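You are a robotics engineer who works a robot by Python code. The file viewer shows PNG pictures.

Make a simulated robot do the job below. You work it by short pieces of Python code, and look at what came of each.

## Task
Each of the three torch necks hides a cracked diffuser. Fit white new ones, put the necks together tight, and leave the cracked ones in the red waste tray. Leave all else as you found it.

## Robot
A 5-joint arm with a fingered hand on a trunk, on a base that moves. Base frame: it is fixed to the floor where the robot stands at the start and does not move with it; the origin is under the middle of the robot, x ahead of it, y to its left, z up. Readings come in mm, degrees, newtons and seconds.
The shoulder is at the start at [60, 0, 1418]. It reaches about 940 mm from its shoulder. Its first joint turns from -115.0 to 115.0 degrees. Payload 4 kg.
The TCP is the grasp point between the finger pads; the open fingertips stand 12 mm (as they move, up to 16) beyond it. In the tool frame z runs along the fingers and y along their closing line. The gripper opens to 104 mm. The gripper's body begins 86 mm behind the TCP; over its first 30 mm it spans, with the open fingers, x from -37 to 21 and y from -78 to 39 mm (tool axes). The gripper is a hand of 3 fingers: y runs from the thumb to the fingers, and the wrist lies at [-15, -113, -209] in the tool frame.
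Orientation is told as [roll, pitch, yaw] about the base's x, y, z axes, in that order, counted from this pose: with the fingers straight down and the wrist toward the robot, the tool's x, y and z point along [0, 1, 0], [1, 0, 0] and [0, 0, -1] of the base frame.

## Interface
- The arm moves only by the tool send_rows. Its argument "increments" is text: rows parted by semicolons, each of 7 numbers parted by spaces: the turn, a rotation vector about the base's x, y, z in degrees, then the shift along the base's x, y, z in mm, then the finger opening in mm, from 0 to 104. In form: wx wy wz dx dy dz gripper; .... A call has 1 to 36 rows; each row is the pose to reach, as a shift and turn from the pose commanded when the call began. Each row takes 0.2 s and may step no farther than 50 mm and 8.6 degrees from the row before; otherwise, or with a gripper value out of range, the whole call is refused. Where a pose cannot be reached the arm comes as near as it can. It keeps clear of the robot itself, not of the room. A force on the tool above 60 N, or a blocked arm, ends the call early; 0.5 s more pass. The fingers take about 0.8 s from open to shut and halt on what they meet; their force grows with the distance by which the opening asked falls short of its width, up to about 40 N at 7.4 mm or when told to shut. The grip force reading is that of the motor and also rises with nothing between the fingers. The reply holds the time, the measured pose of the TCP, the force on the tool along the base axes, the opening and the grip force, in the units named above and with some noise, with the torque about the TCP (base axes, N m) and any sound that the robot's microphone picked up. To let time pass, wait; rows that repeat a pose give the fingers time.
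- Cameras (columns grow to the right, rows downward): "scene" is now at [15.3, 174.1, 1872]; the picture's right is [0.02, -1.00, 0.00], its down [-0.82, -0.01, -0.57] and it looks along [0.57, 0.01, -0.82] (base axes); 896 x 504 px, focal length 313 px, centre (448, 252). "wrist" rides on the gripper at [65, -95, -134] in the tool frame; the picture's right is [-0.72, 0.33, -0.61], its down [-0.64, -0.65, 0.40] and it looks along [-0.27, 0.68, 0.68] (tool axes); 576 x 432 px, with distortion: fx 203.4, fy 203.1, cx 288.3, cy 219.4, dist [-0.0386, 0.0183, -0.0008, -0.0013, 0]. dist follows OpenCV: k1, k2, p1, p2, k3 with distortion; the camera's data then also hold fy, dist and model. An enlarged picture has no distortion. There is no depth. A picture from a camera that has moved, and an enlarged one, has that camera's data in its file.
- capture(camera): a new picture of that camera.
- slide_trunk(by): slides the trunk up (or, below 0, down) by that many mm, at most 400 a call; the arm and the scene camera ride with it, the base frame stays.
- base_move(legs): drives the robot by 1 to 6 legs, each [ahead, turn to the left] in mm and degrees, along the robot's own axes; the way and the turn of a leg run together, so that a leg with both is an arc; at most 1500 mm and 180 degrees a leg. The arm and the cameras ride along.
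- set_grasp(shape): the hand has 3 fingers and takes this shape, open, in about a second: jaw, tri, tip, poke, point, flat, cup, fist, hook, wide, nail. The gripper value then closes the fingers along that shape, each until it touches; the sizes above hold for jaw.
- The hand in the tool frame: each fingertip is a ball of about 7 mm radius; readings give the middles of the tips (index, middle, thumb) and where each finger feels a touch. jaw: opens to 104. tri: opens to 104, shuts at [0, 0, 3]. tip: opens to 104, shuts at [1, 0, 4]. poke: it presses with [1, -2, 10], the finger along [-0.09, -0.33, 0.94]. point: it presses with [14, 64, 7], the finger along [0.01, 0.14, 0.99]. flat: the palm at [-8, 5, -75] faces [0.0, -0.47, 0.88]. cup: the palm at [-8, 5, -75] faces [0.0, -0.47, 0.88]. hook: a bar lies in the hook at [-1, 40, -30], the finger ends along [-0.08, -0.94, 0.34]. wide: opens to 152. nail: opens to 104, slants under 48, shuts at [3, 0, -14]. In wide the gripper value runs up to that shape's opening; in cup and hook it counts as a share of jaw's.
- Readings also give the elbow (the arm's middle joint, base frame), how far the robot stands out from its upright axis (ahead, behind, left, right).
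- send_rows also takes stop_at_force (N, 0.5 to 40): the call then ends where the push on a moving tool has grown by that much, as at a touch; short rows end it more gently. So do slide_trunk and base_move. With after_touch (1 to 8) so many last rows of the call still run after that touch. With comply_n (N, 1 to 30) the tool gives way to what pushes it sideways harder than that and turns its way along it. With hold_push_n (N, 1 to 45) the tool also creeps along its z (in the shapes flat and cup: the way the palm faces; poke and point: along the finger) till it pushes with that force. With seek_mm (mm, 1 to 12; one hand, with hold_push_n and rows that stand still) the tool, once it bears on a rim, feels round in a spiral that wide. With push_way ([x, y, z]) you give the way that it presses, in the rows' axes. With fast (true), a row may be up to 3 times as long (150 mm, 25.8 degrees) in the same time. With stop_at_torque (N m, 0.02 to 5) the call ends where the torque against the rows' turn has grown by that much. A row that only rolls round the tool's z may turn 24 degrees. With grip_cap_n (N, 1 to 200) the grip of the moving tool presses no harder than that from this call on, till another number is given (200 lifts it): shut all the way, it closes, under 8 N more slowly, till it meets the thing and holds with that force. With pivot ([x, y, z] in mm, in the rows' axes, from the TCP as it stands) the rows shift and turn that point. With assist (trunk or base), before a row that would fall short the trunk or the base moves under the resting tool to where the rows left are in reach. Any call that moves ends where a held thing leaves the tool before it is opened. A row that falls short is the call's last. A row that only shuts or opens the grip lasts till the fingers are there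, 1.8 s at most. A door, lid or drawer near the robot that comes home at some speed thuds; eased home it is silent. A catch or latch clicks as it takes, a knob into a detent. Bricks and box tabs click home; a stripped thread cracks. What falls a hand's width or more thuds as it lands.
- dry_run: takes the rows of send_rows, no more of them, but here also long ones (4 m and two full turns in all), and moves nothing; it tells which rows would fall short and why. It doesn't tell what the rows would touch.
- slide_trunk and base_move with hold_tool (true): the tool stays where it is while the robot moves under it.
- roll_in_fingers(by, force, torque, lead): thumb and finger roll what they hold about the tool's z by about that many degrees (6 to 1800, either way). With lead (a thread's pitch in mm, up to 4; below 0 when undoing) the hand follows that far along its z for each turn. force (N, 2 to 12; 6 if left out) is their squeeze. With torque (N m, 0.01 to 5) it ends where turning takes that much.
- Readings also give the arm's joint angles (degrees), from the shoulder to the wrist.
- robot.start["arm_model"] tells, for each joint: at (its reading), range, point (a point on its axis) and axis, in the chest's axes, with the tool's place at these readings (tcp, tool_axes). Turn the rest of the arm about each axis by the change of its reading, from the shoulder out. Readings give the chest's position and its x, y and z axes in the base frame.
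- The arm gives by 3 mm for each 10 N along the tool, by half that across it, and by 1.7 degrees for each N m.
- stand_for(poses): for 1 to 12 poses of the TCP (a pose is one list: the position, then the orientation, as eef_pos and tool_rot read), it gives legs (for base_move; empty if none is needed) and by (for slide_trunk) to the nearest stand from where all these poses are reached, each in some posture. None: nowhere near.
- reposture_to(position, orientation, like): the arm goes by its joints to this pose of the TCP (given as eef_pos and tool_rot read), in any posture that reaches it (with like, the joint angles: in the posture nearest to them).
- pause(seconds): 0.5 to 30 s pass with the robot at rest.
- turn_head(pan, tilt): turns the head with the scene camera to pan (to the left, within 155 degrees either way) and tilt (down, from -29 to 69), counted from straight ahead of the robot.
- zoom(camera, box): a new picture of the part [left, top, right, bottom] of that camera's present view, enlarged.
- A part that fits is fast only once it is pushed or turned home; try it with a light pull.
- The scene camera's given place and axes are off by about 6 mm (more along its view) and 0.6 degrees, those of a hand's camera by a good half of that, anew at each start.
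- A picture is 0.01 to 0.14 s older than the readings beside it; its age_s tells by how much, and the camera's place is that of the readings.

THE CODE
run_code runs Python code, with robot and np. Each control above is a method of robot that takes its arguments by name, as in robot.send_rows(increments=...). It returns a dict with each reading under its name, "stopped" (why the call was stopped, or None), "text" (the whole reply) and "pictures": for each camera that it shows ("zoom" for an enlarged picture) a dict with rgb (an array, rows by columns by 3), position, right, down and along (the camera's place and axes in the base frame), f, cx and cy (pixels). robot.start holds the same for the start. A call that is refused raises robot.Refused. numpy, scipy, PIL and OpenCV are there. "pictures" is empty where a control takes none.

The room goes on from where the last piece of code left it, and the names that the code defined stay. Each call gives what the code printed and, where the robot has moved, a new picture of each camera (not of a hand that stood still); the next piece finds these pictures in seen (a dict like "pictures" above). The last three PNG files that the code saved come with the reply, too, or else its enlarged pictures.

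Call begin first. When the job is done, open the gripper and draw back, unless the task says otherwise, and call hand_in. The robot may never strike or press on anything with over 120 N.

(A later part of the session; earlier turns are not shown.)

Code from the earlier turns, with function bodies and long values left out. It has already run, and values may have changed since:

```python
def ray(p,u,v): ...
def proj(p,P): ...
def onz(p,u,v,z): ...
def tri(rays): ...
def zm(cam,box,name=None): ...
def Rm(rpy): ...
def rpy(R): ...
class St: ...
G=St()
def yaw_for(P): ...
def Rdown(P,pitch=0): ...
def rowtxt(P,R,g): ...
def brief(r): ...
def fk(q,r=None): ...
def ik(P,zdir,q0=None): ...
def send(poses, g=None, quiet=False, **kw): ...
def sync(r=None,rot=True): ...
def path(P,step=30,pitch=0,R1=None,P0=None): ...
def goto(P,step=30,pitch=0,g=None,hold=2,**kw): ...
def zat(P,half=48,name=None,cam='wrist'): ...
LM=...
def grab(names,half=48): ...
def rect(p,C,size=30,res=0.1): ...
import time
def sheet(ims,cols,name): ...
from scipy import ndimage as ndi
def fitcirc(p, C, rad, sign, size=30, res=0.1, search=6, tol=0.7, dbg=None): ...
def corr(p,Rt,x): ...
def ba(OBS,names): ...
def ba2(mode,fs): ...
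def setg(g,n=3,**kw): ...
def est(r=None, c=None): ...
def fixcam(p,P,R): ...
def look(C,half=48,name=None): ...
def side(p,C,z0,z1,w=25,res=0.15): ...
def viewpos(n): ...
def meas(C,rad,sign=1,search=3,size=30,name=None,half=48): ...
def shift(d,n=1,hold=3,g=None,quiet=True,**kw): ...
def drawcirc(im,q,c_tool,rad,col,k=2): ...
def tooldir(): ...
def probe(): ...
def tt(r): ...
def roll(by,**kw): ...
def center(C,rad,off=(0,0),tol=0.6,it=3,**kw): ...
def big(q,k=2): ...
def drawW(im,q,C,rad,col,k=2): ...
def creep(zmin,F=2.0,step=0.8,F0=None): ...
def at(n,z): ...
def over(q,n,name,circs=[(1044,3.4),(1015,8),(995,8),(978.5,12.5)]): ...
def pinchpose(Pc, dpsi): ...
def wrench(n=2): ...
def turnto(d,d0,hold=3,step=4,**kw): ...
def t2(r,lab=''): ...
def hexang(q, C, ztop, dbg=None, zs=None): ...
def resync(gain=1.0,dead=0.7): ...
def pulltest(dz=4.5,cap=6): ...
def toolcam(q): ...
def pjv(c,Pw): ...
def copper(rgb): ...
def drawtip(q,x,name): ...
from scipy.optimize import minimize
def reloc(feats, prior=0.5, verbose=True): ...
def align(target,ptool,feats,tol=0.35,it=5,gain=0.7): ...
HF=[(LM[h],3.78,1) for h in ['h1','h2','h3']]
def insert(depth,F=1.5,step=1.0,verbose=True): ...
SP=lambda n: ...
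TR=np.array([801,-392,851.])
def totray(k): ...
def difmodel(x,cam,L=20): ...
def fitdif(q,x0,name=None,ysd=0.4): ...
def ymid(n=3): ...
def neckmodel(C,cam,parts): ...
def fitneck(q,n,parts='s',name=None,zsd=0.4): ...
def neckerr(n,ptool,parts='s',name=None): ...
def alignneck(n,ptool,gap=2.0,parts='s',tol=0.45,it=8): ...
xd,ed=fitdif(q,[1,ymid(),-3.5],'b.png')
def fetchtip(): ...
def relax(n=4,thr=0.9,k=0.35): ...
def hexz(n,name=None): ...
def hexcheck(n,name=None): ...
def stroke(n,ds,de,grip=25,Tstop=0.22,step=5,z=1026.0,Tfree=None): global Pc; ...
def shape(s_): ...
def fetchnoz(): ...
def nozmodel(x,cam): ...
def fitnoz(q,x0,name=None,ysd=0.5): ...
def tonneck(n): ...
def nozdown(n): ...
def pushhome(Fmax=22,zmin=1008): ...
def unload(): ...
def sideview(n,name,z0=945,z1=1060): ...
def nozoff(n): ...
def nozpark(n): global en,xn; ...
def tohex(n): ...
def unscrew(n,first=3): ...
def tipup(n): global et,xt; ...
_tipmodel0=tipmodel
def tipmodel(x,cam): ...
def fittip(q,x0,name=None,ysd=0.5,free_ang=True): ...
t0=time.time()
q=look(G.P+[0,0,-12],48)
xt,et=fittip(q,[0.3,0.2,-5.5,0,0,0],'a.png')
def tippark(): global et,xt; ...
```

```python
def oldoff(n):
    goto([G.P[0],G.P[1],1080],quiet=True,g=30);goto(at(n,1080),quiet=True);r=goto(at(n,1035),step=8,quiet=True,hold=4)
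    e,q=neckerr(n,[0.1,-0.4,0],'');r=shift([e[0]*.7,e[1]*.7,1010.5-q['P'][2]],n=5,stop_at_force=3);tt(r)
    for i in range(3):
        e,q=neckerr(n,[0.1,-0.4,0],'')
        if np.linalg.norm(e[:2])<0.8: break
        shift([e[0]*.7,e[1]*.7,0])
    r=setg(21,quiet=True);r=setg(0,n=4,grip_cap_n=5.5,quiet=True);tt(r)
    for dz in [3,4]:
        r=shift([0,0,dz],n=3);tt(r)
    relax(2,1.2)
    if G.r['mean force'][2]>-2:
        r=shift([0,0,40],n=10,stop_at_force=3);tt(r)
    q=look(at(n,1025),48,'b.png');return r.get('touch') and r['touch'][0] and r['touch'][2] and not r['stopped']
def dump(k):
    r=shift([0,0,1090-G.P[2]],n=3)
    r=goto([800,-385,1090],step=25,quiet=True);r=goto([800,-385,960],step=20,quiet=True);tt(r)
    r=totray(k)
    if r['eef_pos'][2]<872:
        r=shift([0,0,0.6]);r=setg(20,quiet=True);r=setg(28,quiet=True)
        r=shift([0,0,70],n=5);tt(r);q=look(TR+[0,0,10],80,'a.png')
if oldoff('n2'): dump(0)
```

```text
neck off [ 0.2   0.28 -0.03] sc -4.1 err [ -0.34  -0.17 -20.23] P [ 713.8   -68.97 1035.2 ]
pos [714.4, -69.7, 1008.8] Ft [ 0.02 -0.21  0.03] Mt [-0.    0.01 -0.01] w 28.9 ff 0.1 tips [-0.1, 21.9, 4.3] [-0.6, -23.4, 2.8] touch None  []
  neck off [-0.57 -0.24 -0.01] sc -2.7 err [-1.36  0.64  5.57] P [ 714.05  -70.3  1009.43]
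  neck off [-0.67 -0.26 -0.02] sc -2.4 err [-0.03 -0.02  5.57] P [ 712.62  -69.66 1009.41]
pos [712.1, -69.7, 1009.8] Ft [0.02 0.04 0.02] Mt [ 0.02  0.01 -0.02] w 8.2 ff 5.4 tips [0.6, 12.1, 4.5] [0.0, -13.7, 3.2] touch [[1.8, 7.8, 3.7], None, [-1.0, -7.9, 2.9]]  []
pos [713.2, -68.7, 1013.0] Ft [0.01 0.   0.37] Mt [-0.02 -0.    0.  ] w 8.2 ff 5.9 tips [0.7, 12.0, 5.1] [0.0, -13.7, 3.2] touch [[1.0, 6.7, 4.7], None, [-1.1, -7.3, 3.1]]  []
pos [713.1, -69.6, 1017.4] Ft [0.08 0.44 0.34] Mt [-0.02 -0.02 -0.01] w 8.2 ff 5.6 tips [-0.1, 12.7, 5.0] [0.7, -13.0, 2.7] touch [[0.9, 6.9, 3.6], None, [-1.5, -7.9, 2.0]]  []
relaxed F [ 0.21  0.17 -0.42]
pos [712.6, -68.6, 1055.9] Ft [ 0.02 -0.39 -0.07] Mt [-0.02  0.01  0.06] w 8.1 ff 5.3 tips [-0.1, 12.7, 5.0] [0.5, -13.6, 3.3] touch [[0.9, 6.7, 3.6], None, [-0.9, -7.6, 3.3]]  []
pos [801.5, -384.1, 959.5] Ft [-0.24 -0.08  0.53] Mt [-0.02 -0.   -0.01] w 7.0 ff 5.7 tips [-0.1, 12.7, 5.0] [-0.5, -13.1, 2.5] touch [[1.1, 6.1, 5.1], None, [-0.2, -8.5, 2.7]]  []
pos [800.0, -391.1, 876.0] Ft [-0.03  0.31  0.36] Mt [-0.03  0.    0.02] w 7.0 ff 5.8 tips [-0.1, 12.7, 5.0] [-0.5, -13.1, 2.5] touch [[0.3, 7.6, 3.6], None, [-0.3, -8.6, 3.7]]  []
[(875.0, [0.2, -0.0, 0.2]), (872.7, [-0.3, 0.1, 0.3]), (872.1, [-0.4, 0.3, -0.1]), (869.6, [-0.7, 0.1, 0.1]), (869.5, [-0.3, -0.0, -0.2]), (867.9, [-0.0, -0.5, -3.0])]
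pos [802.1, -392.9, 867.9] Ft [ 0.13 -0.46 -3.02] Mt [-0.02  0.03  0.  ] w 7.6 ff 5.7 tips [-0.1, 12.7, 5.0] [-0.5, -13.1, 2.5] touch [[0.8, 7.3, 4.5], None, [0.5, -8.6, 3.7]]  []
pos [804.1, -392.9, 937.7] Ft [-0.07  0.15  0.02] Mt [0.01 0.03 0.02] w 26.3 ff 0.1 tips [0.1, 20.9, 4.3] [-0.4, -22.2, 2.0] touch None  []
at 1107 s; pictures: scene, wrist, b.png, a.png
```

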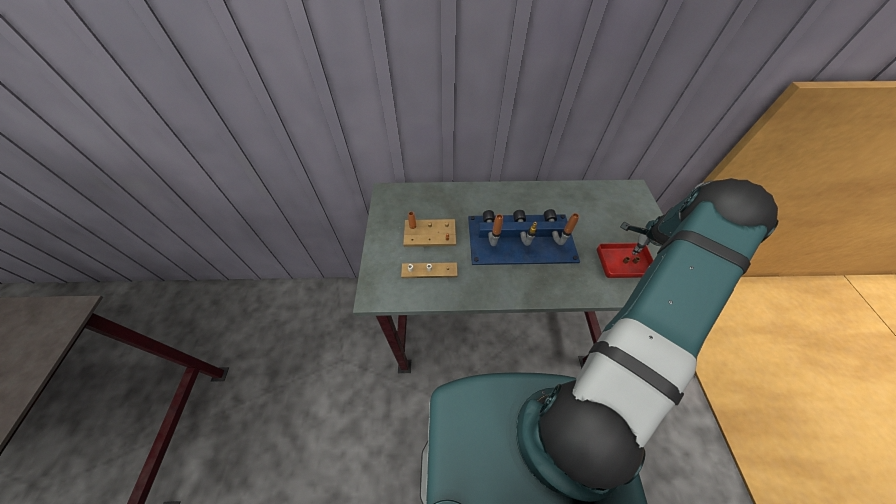

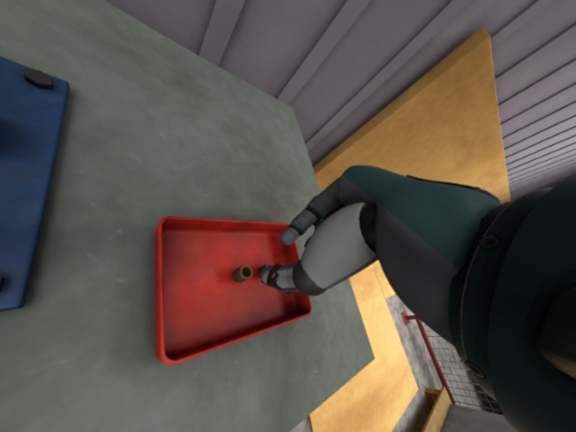

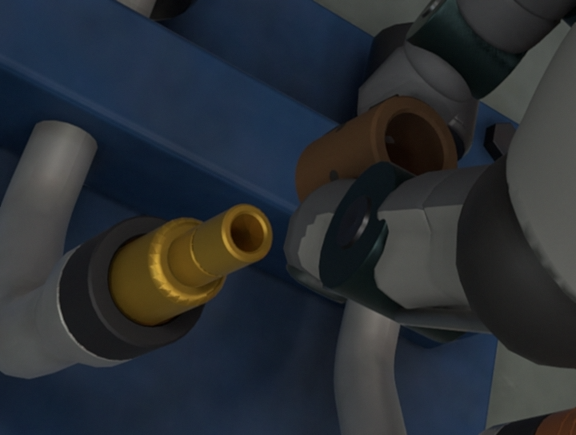

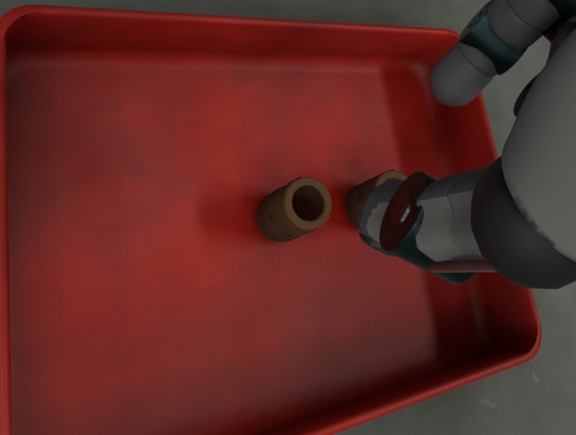

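```python
def fetchdif(d,n):
    global xd,ed
    goto([790,-390,1090],quiet=True,g=30);goto([600,20,1090],quiet=True);goto([*LM[d][:2],1000],quiet=True)
    r=goto([*LM[d][:2],903],step=12,quiet=True,hold=4);resync()
    C=center(LM[d],5.45,off=(0,-0.3),tol=0.9,it=2)
    P,R=est();r=shift([0,0,879-P[2]],n=5,stop_at_force=3);tt(r)
    C=center(LM[d],5.45,off=(0.2,-0.3),tol=0.9,it=3,name='c.png')
    r=setg(22,quiet=True);r=setg(0,n=4,grip_cap_n=5.5,quiet=True);tt(r)
    r=shift([0,0,30],n=8,stop_at_force=3);tt(r)
    goto([G.P[0],G.P[1],1090],step=25,quiet=True);goto(at(n,1090),step=25,quiet=True);r=goto(at(n,1046),step=6,quiet=True,hold=4)
    q=look(G.P-[0,0,15],48);xd,ed=fitdif(q,[0.3,ymid(),-3],'b.png')
    e,q=neckerr(n,ed,'s','a.png')
fetchdif('d2','n2')
```

```text
resync err [ 0.03  0.75 -1.27] rot [ 0.06  0.12 -0.1 ]
meas [536.53 205.49 882.  ] r 5.39 n 62 tool [-0.37 -1.07 19.73] P [537.08 206.48 901.73] rpy [ 0.13  0.05 44.34]
pos [538.1, 206.6, 879.8] Ft [-0.32  0.08 -0.04] Mt [ 0.01 -0.02 -0.02] w 28.5 ff 0.0 tips [0.4, 21.6, 4.3] [0.1, -23.2, 2.9] touch None  []
meas [536.55 205.2  882.  ] r 5.44 n 61 tool [-0.08 -1.53 -1.83] P [537.58 206.33 880.17] rpy [ 0.11 -0.01 44.35]
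meas [535.72 205.69 882.  ] r 5.39 n 65 tool [ 0.79 -0.94 -2.82] P [536.94 205.78 879.18] rpy [ 0.03  0.02 44.37]
pos [537.5, 205.7, 879.0] Ft [ 0.07  0.08 -0.06] Mt [-0.   -0.04  0.01] w 11.6 ff 5.8 tips [1.0, 13.2, 3.7] [0.6, -13.3, 2.8] touch [[1.0, 8.4, 4.3], None, [0.8, -7.1, 2.9]]  []
pos [537.7, 205.9, 910.7] Ft [-0.01  0.17  0.01] Mt [ 0.01 -0.03 -0.01] w 11.6 ff 5.2 tips [1.0, 13.2, 3.7] [0.6, -13.3, 2.8] touch [[0.8, 8.2, 4.4], None, [1.3, -7.3, 3.0]]  []
touch mid [1.27 1.15 3.85] tips mid [0.7  0.35 3.15]
dif [ 0.76  0.76 -2.49  2.39  0.12] score -9.3 bottom [ 0.8  -0.07 17.5 ]
  neck off [-0.25  0.9  -0.14] sc -6.3 err [ -0.81  -0.77 -13.5 ] P [ 713.58  -68.51 1045.85]
at 1136 s; pictures: scene, wrist, c.png, b.png, a.png
```

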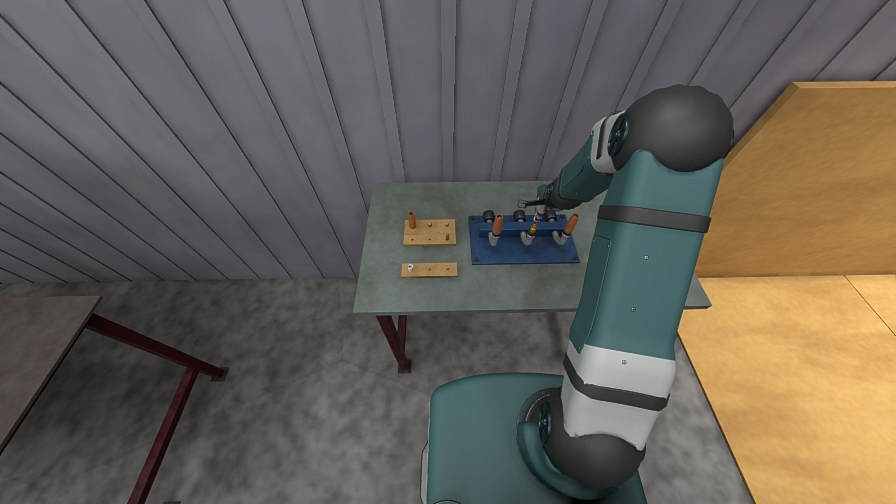

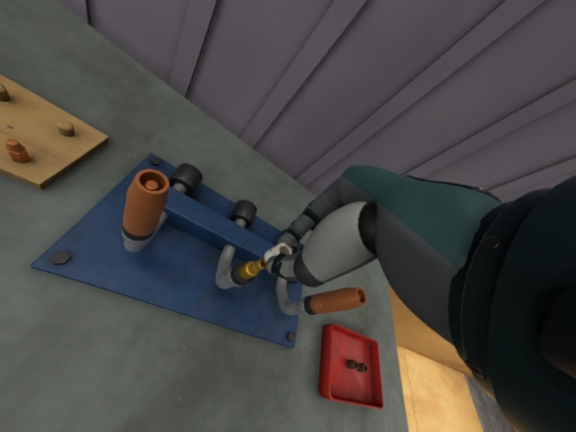

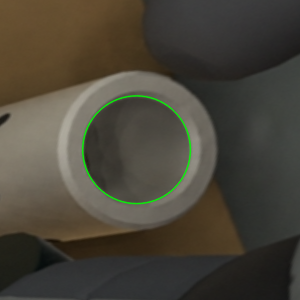

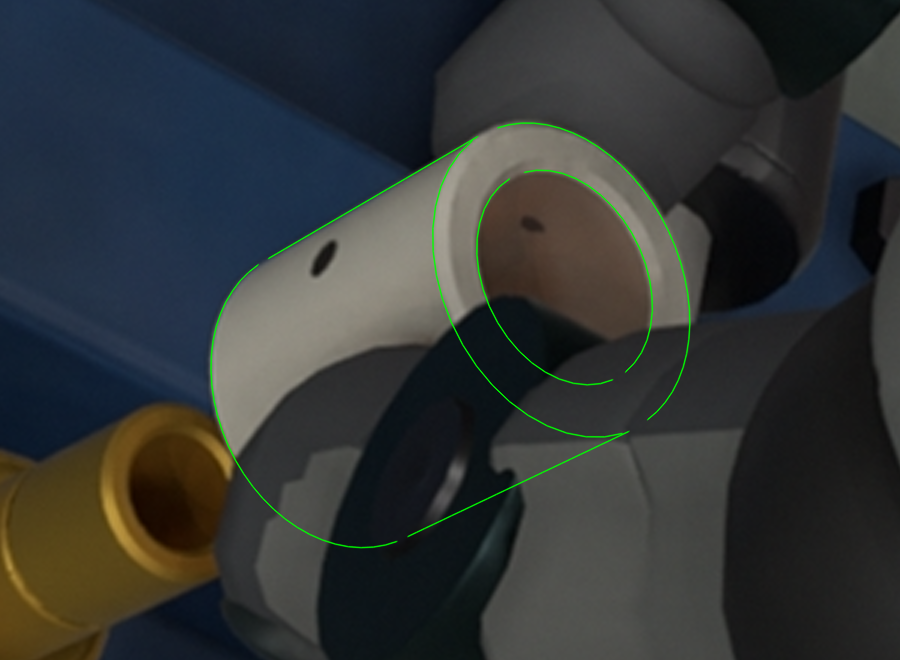

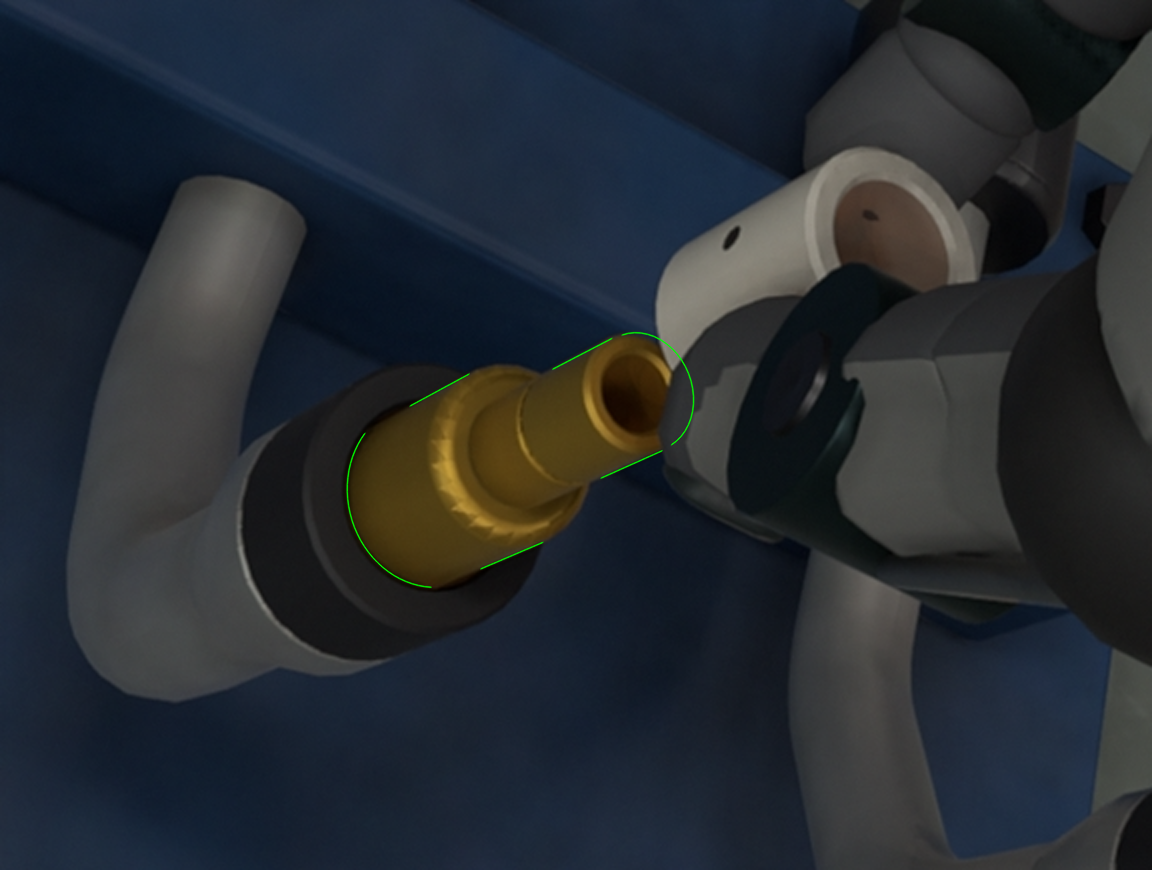

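```python
def difon(n):
    e,q=alignneck(n,ed)
    r=insert(6,F=1.5);e,q=neckerr(n,ed,'')
    if e[2]<2 or r['mean force'][2]>1.0: return False
    r=insert(22,F=2.0,step=1.5);e,q=neckerr(n,ed,'','a.png')
    return e[2]>19
ok=difon('n2');print(ok)
```

```text
neck off [-0.24  0.9  -0.15] sc -6.3 err [ -0.8   -0.77 -13.51] P [ 713.58  -68.51 1045.85]
  neck off [-0.71  0.19 -0.06] sc -5.5 err [ 0.13  0.04 -5.98] P [ 712.19  -70.01 1038.41]
  neck off [-0.99  0.89 -0.07] sc -4.7 err [ 0.06 -0.19 -2.84] P [ 711.97  -69.08 1035.27]
[(1034.5, [0.1, -0.5, -0.3]), (1032.2, [-0.2, 0.3, 0.0]), (1032.2, [0.1, 0.1, 0.0]), (1031.7, [0.3, 0.3, -1.0]), (1031.3, [0.9, 0.1, -1.7])]
pos [714.2, -69.8, 1031.3] Ft [ 0.71  0.27 -1.52] Mt [ 0.02 -0.02 -0.  ] w 13.8 ff 5.9 tips [1.2, 12.5, 3.0] [0.6, -12.0, 3.5] touch [[1.4, 7.6, 3.6], None, [0.8, -6.2, 3.0]]  []
  neck off [ 0.85  0.3  -0.02] sc -4.4 err [ 0.31 -0.43  0.37] P [ 713.55  -69.43 1032.11]
False
at 1143 s; pictures: scene, wrist, 1327_zoom.png, 1330_zoom.png, 1339_zoom.png
```

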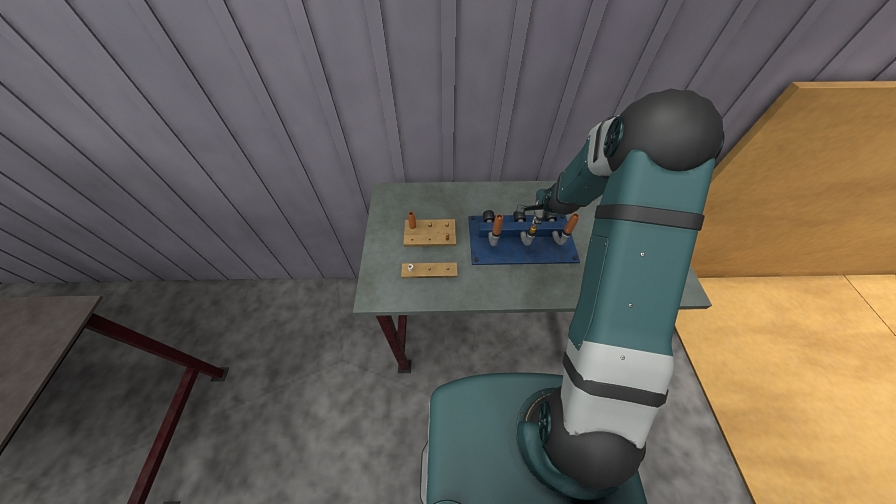

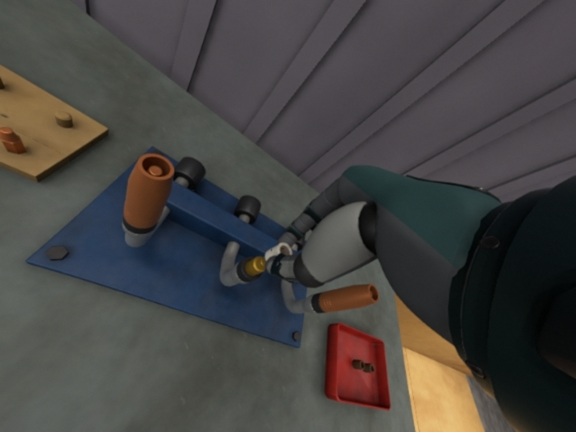

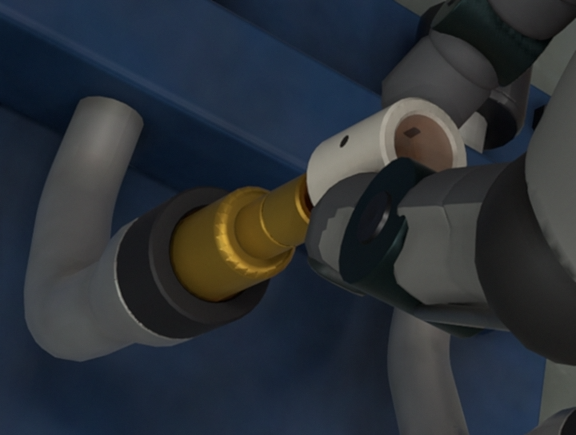

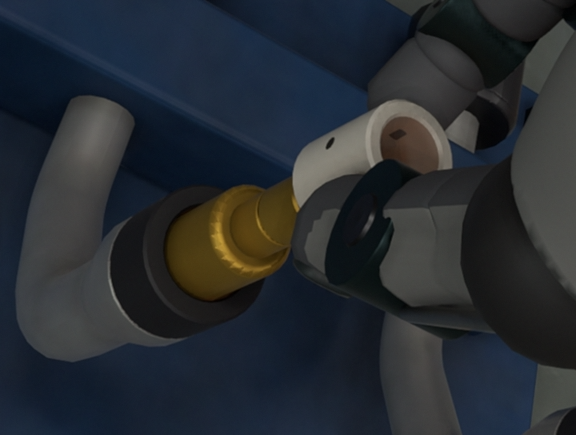

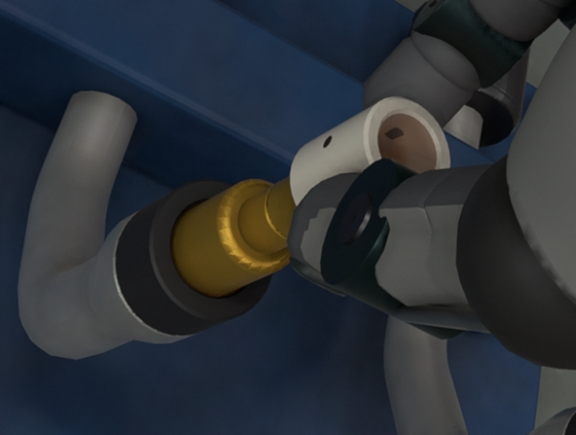

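```python
q=look(G.P-[0,0,15],48);xd,ed=fitdif(q,[xd[0],ymid(),xd[2]],'b.png')
e,q=neckerr('n2',ed,'s','a.png');print('err tool',q['R'].T@e,G.R.T@G.r['mean force'])
```

```text
touch mid [1.15 0.8  3.17] tips mid [0.7 1.1 3.7]
dif [ 0.7   0.97 -2.81  1.08 -0.05] score -9.6 bottom [ 0.68  0.59 17.19]
  neck off [ 0.78  0.26 -0.05] sc -4.6 err [-0.42 -0.41  0.13] P [ 713.55  -69.48 1032.01]
err tool [-0.33 -0.49 -0.13] [ 0.05  0.11 -1.81]
at 1145 s; pictures: scene, wrist, b.png, a.png
```

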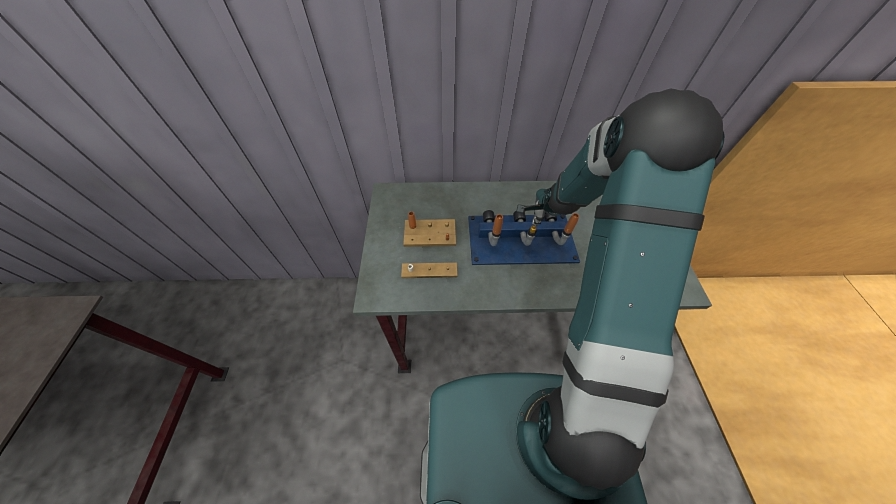

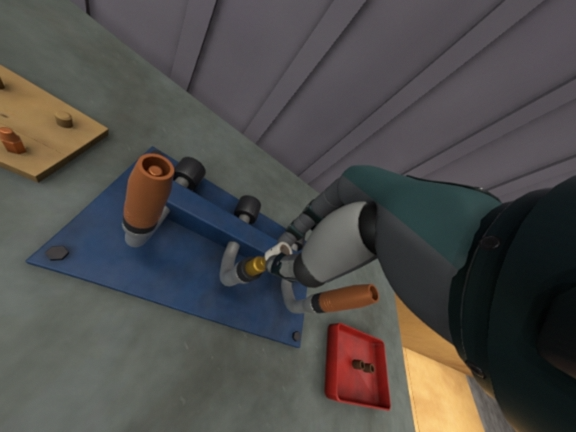

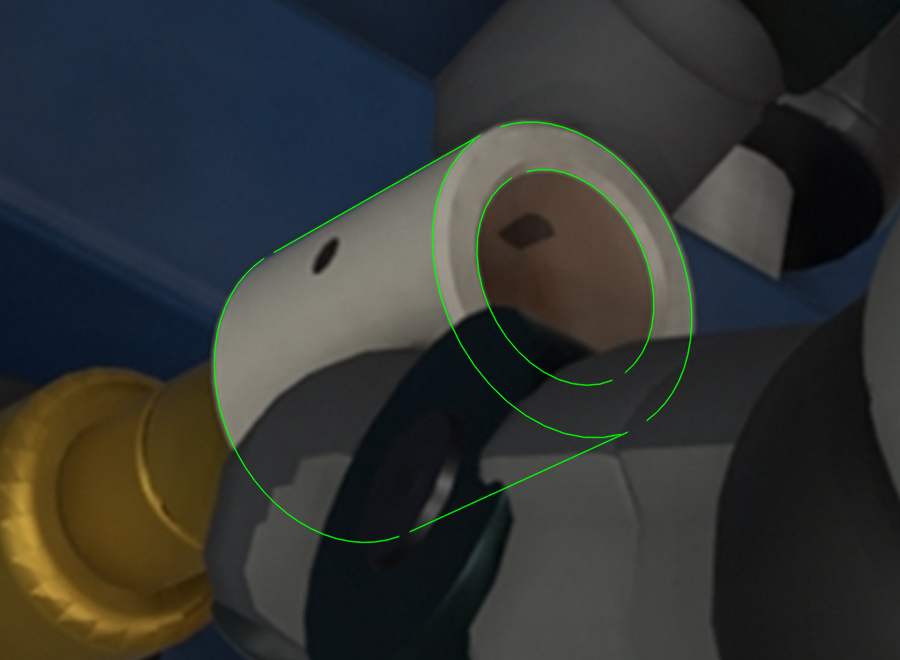

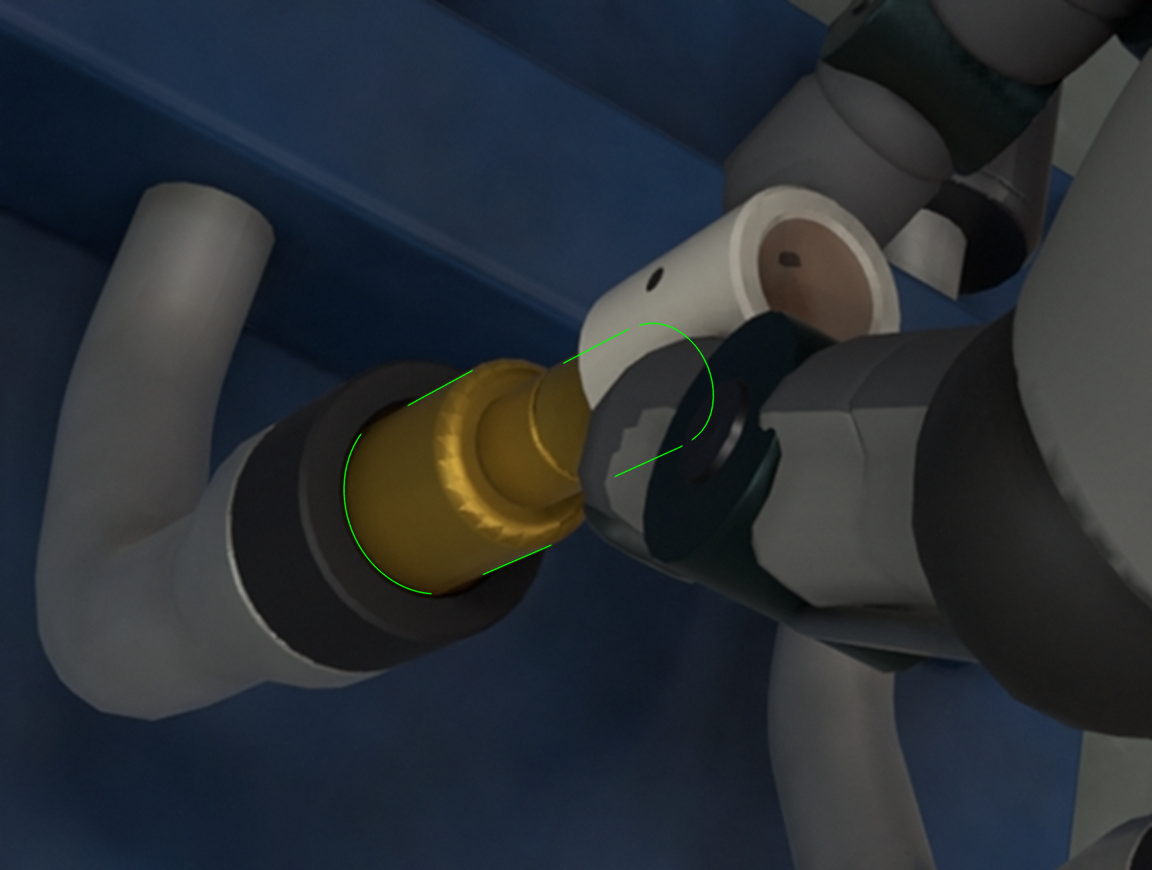

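```python
def wiggle(n,ptool,parts='',F0=-0.1,need=2.0,it=12):
    for i in range(it):
        e,q=neckerr(n,ptool,parts);Fz=robot.pause(seconds=0.6)['mean force'][2]-F0;print('   Fz %.1f'%Fz)
        if e[2]>need: return True
        if Fz<0.8: shift([0,0,-1.0])
        elif Fz>2.5: shift([e[0]*0.7,e[1]*0.7,0.5])
        else:
            d=e[:2]/max(np.linalg.norm(e[:2]),0.01)*np.clip(np.linalg.norm(e[:2]),0.4,0.8);shift([d[0],d[1],0])
    return False
ok=wiggle('n2',ed,'s');print(ok)
if ok:
    r=insert(22,F=2.0,step=1.5);e,q=neckerr('n2',ed,'','a.png')
```

```text
neck off [ 0.79  0.26 -0.05] sc -4.6 err [-0.41 -0.42  0.13] P [ 713.55  -69.48 1032.01]
   Fz 1.6
  neck off [ 0.76  0.27 -0.04] sc -4.7 err [-0.43 -0.4   0.14] P [ 713.54  -69.48 1032.01]
   Fz 1.7
  neck off [ 0.31  0.   -0.04] sc -4.4 err [0.49 0.29 0.66] P [ 712.17  -70.46 1031.49]
   Fz 0.1
  neck off [ 0.32  0.55 -0.02] sc -4.3 err [0.21 0.22 2.13] P [ 712.45  -69.82 1030.03]
   Fz -0.1
True
[(1028.7, [0.1, -0.2, 0.1]), (1026.7, [0.4, -0.3, -0.5]), (1026.5, [0.5, -0.5, -0.1]), (1023.4, [0.1, 0.0, -0.3]), (1022.5, [0.4, 0.8, -0.6]), (1020.4, [0.1, 0.8, -0.1]), (1022.0, [1.4, -0.0, -0.6]), (1018.0, [1.2, 1.0, -0.5]), (1015.1, [1.3, 0.5, -0.4]), (1015.0, [1.4, -0.2, -0.5]), (1014.5, [2.2, 0.2, -1.0]), (1012.8, [1.3, 0.1, -0.9]), (1013.5, [0.9, -0.4, -3.0])]
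pos [712.1, -69.5, 1013.5] Ft [ 0.77 -0.19 -2.99] Mt [-0.02 -0.    0.03] w 11.7 ff 5.2 tips [-0.5, 13.3, 4.4] [0.6, -13.4, 3.0] touch [[0.8, 7.3, 4.1], None, [0.3, -7.0, 2.7]]  []
  neck off [ 0.53  0.55 -0.03] sc -2.9 err [ 0.46  0.24 19.28] P [ 712.42  -69.86 1012.88]
at 1163 s; pictures: scene, wrist, a.png
```

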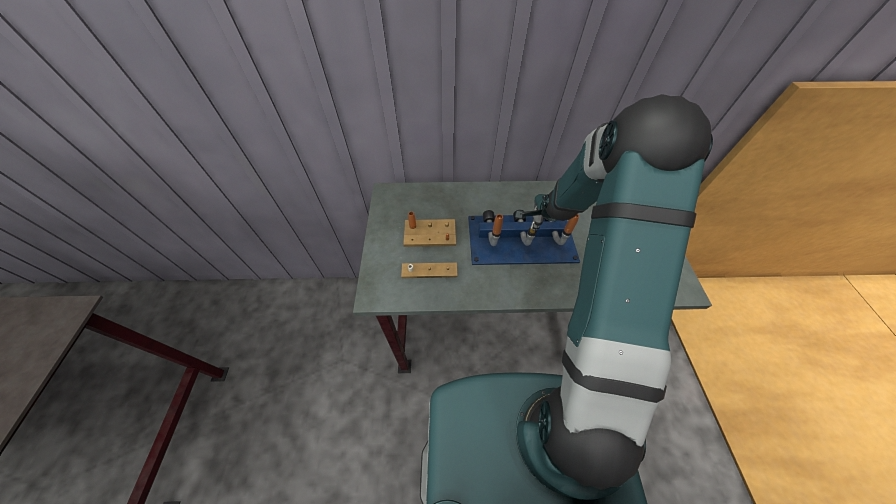

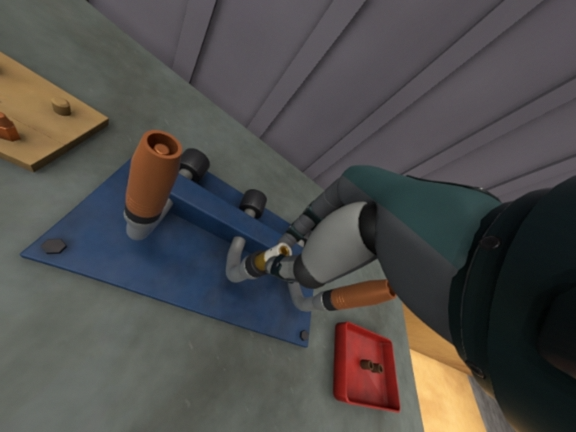

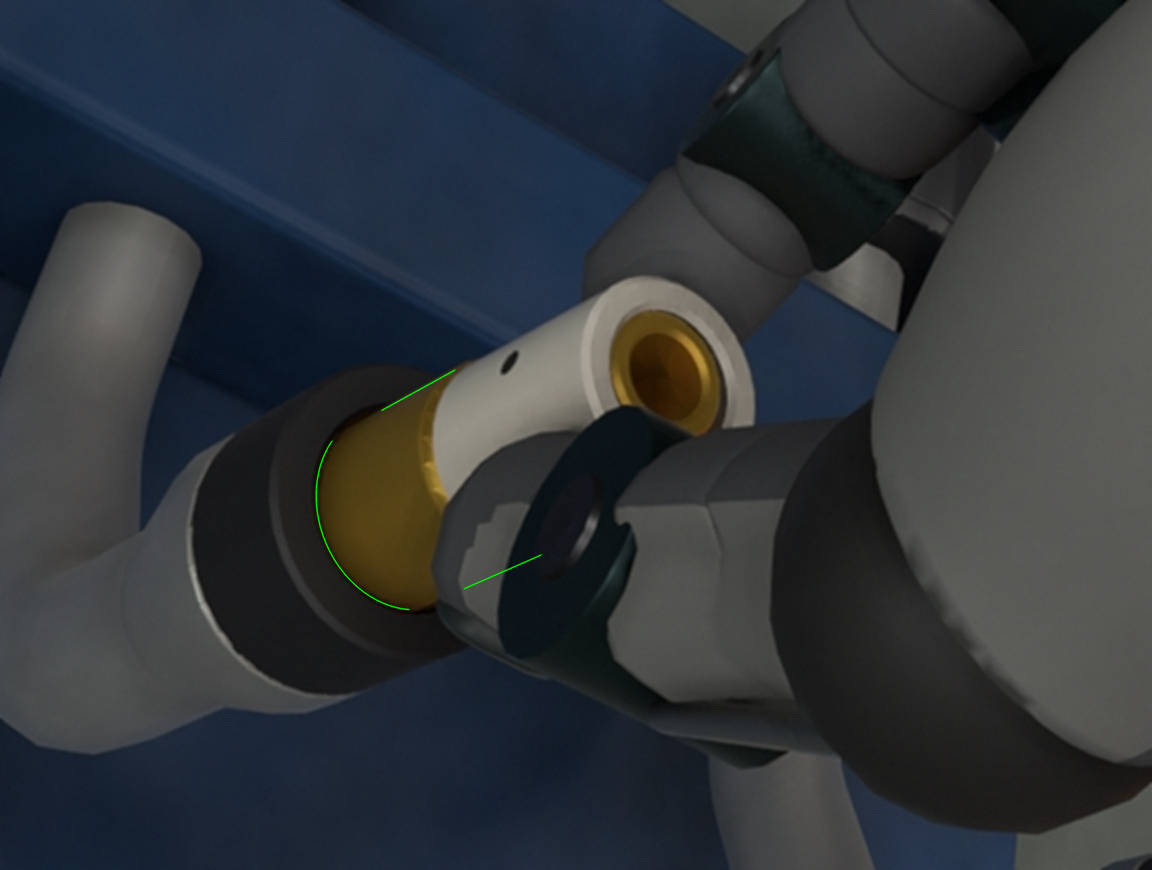

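```python
def tipback(n):
    global xt,et
    r=shift([0,0,1.0]);r=setg(20,quiet=True);r=setg(30,quiet=True);tt(r)
    r=shift([0,0,1085-G.P[2]],n=6)
    goto([*LM['h3'][:2],1085],quiet=True,g=26)
    fetchtip()
    goto([G.P[0],G.P[1],1090],step=25,quiet=True);goto(at(n,1090),step=25,quiet=True);r=goto(at(n,1054),step=6,quiet=True,hold=4)
    q=look(G.P+[0,0,-16],48);xt,et=fittip(q,[0,ymid(),-3,0,0,0],'b.png')
    e,q=neckerr(n,et,'','a.png')
tipback('n2')
```

```text
pos [711.1, -69.8, 1012.0] Ft [ 0.4  -0.23  0.09] Mt [-0.04 -0.01 -0.  ] w 31.4 ff 0.1 tips [0.0, 21.8, 4.1] [0.0, -22.9, 2.3] touch None  []
pos [670.6, 194.3, 886.8] Ft [ 0.16  0.48 -0.02] Mt [-0.01 -0.02  0.02] w 27.5 ff 0.0 tips [0.5, 19.8, 4.1] [-0.1, -21.0, 3.1] touch None  []
hex [  0.04  10.    -1.    -1.2  882.4 ] yaw 35.0
   reloc t [0.23 0.27 0.71] n 2 res [0.13, 0.1]
   reloc t [ 0.94 -0.66  0.78] n 2 res [0.12, 0.19]
 align err [-0.41 -0.34  0.62] z 878.9587005862762
pos [670.8, 196.0, 878.0] Ft [-0.01 -0.13 -0.03] Mt [0.01 0.04 0.01] w 5.0 ff 6.9 tips [1.1, 10.7, 4.1] [0.3, -11.5, 2.9] touch [[1.3, 6.5, 3.5], None, [1.0, -5.6, 2.7]]  []
pos [671.8, 196.1, 902.8] Ft [0.11 0.07 0.41] Mt [0. 0. 0.] w 4.6 ff 7.3 tips [1.0, 11.2, 4.1] [1.2, -10.6, 3.4] touch [[0.8, 5.7, 4.2], None, [1.0, -5.5, 3.1]]  []
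touch mid [1.55 1.22 4.13] tips mid [1.7  0.25 4.2 ]
tip [-0.52  0.77 -3.41  2.29  0.87 55.14] score -8.3 stud end [-0.13 -0.24 22.07] others [[-0.2, -0.1], [-0.2, -0.1], [-0.1, -0.2], [-0.1, -0.2], [-1.1, -0.8]]
  neck off [ 0.9  -0.15 -0.01] sc -3.9 err [ -1.3   -0.12 -18.18] P [ 715.2   -69.21 1055.23]
at 1191 s; pictures: scene, wrist, c.png, b.png, a.png
```

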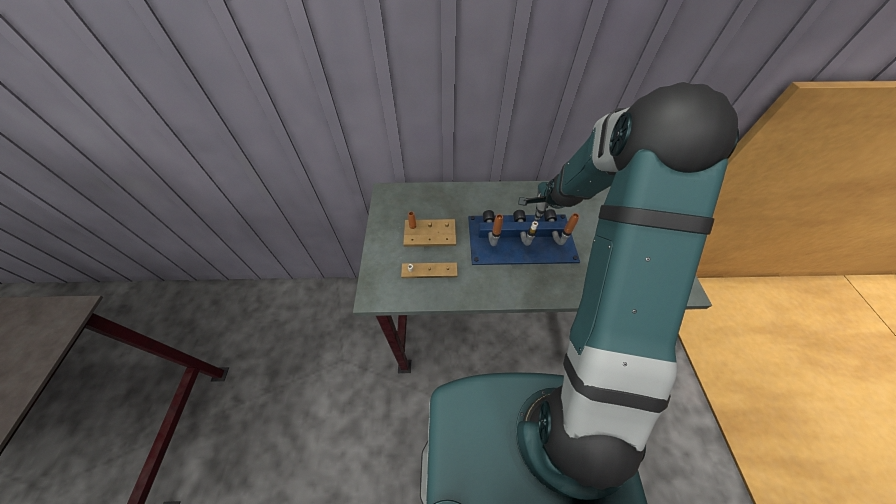

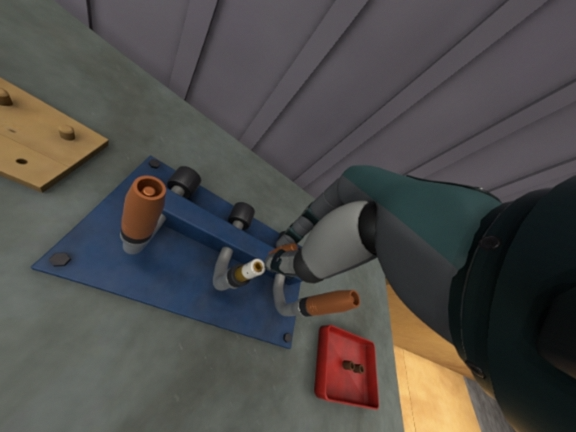

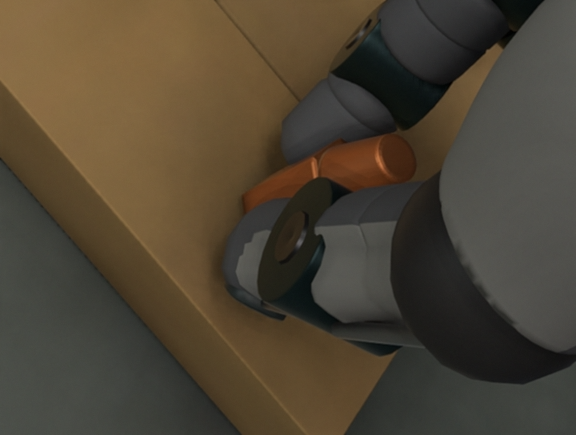

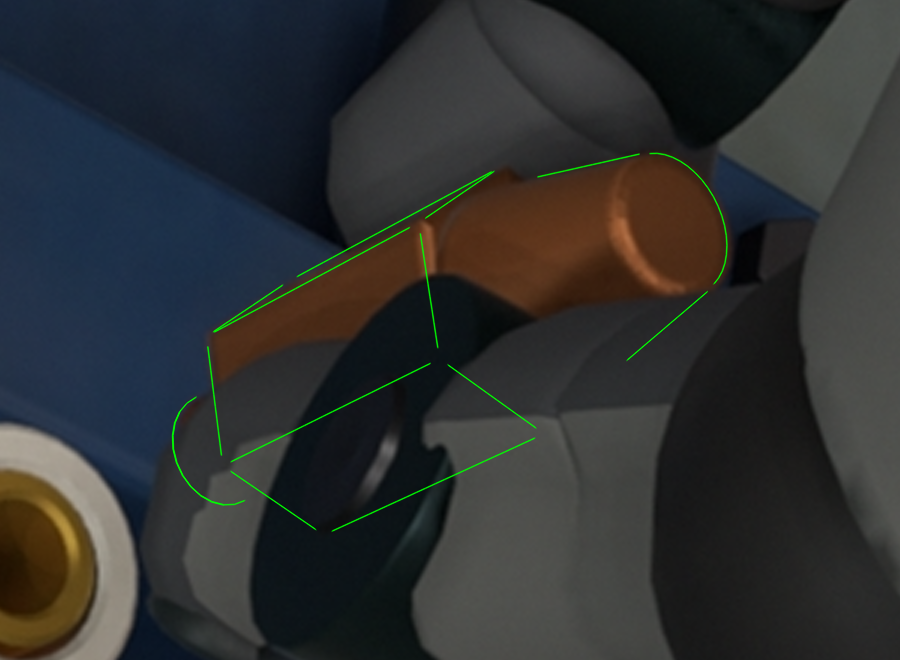

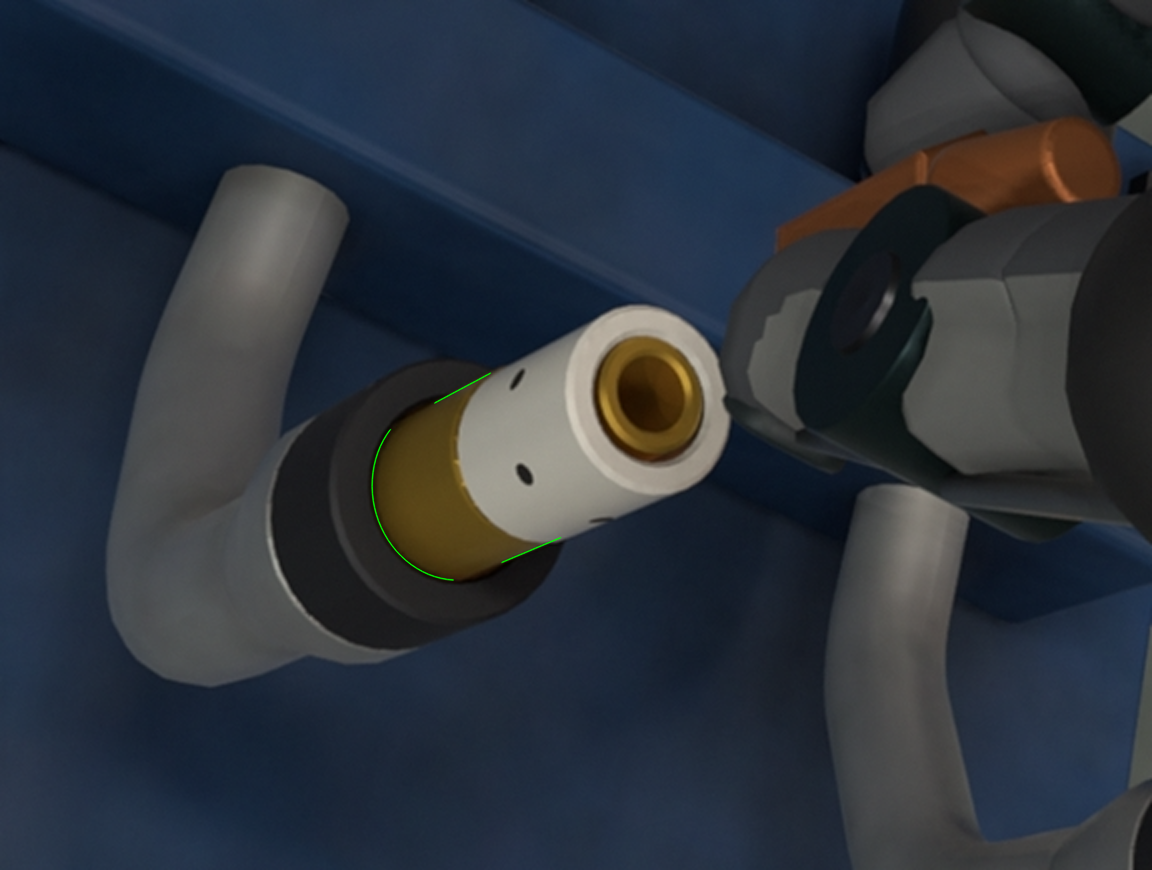

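```python
def tipin(n):
    e,q=alignneck(n,et,parts='')
    r=insert(8,F=1.5);e,q=neckerr(n,et,'')
    if e[2]<2:
        if not wiggle(n,et,'',F0=-0.3): return False
    relax()
    if G.r['mean force'][2]<1.5: r=insert(6,F=2.0,step=0.8)
    relax(2)
    e,q=neckerr(n,et,'','a.png');return e[2]>3.3
ok=tipin('n2');print(ok)
```

```text
neck off [ 0.95 -0.17 -0.02] sc -3.6 err [ -1.24  -0.13 -18.18] P [ 715.2   -69.21 1055.23]
  neck off [ 0.52  0.23 -0.02] sc -3.7 err [-0.55  0.5  -6.97] P [ 714.07  -69.44 1044.01]
  neck off [ 0.4   0.1  -0.04] sc -3.7 err [-0.4  -0.42 -2.18] P [ 713.82  -68.65 1039.21]
  neck off [-0.48  0.44 -0.04] sc -4.0 err [ 0.13  0.89 -2.2 ] P [ 712.41  -69.63 1039.23]
  neck off [-0.43  0.41 -0.02] sc -3.5 err [ 0.18  0.86 -2.12] P [ 712.41  -69.63 1039.17]
  neck off [-0.46 -0.26 -0.03] sc -3.8 err [ 0.61 -0.25 -3.27] P [ 711.98  -69.19 1040.31]
  neck off [-0.46 -0.21 -0.03] sc -3.9 err [ 0.6  -0.31 -3.07] P [ 711.98  -69.08 1040.11]
  neck off [-0.46 -0.22 -0.04] sc -3.8 err [ 0.6  -0.32 -3.09] P [ 711.98  -69.08 1040.11]
[(1038.2, [-0.4, 0.2, 0.3]), (1037.8, [-0.1, 0.2, 0.3]), (1036.3, [-0.2, 0.6, -0.2]), (1035.6, [-0.5, 0.2, 0.4]), (1034.3, [-0.2, 0.3, 0.2]), (1034.6, [0.5, -0.0, 0.1]), (1033.8, [0.6, -0.0, -0.1]), (1033.6, [0.0, -0.2, -2.1])]
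pos [711.9, -66.7, 1033.6] Ft [ 0.22 -0.29 -2.17] Mt [-0.01  0.02 -0.03] w 2.9 ff 7.4 tips [0.7, 9.4, 5.5] [0.0, -11.9, 4.2] touch [[-0.5, 5.1, 5.4], None, [0.6, -6.2, 4.0]]  []
  neck off [-0.74  0.78 -0.01] sc -3.7 err [ 0.26 -0.8   3.57] P [ 712.    -67.61 1033.48]
relaxed F [-0.43  0.36  2.37]
relaxed F [-0.06  0.31  2.6 ]
  neck off [-0.72  0.79 -0.02] sc -3.8 err [ 0.3  -0.79  3.57] P [ 711.99  -67.61 1033.47]
True
at 1209 s; pictures: scene, wrist, a.png
```

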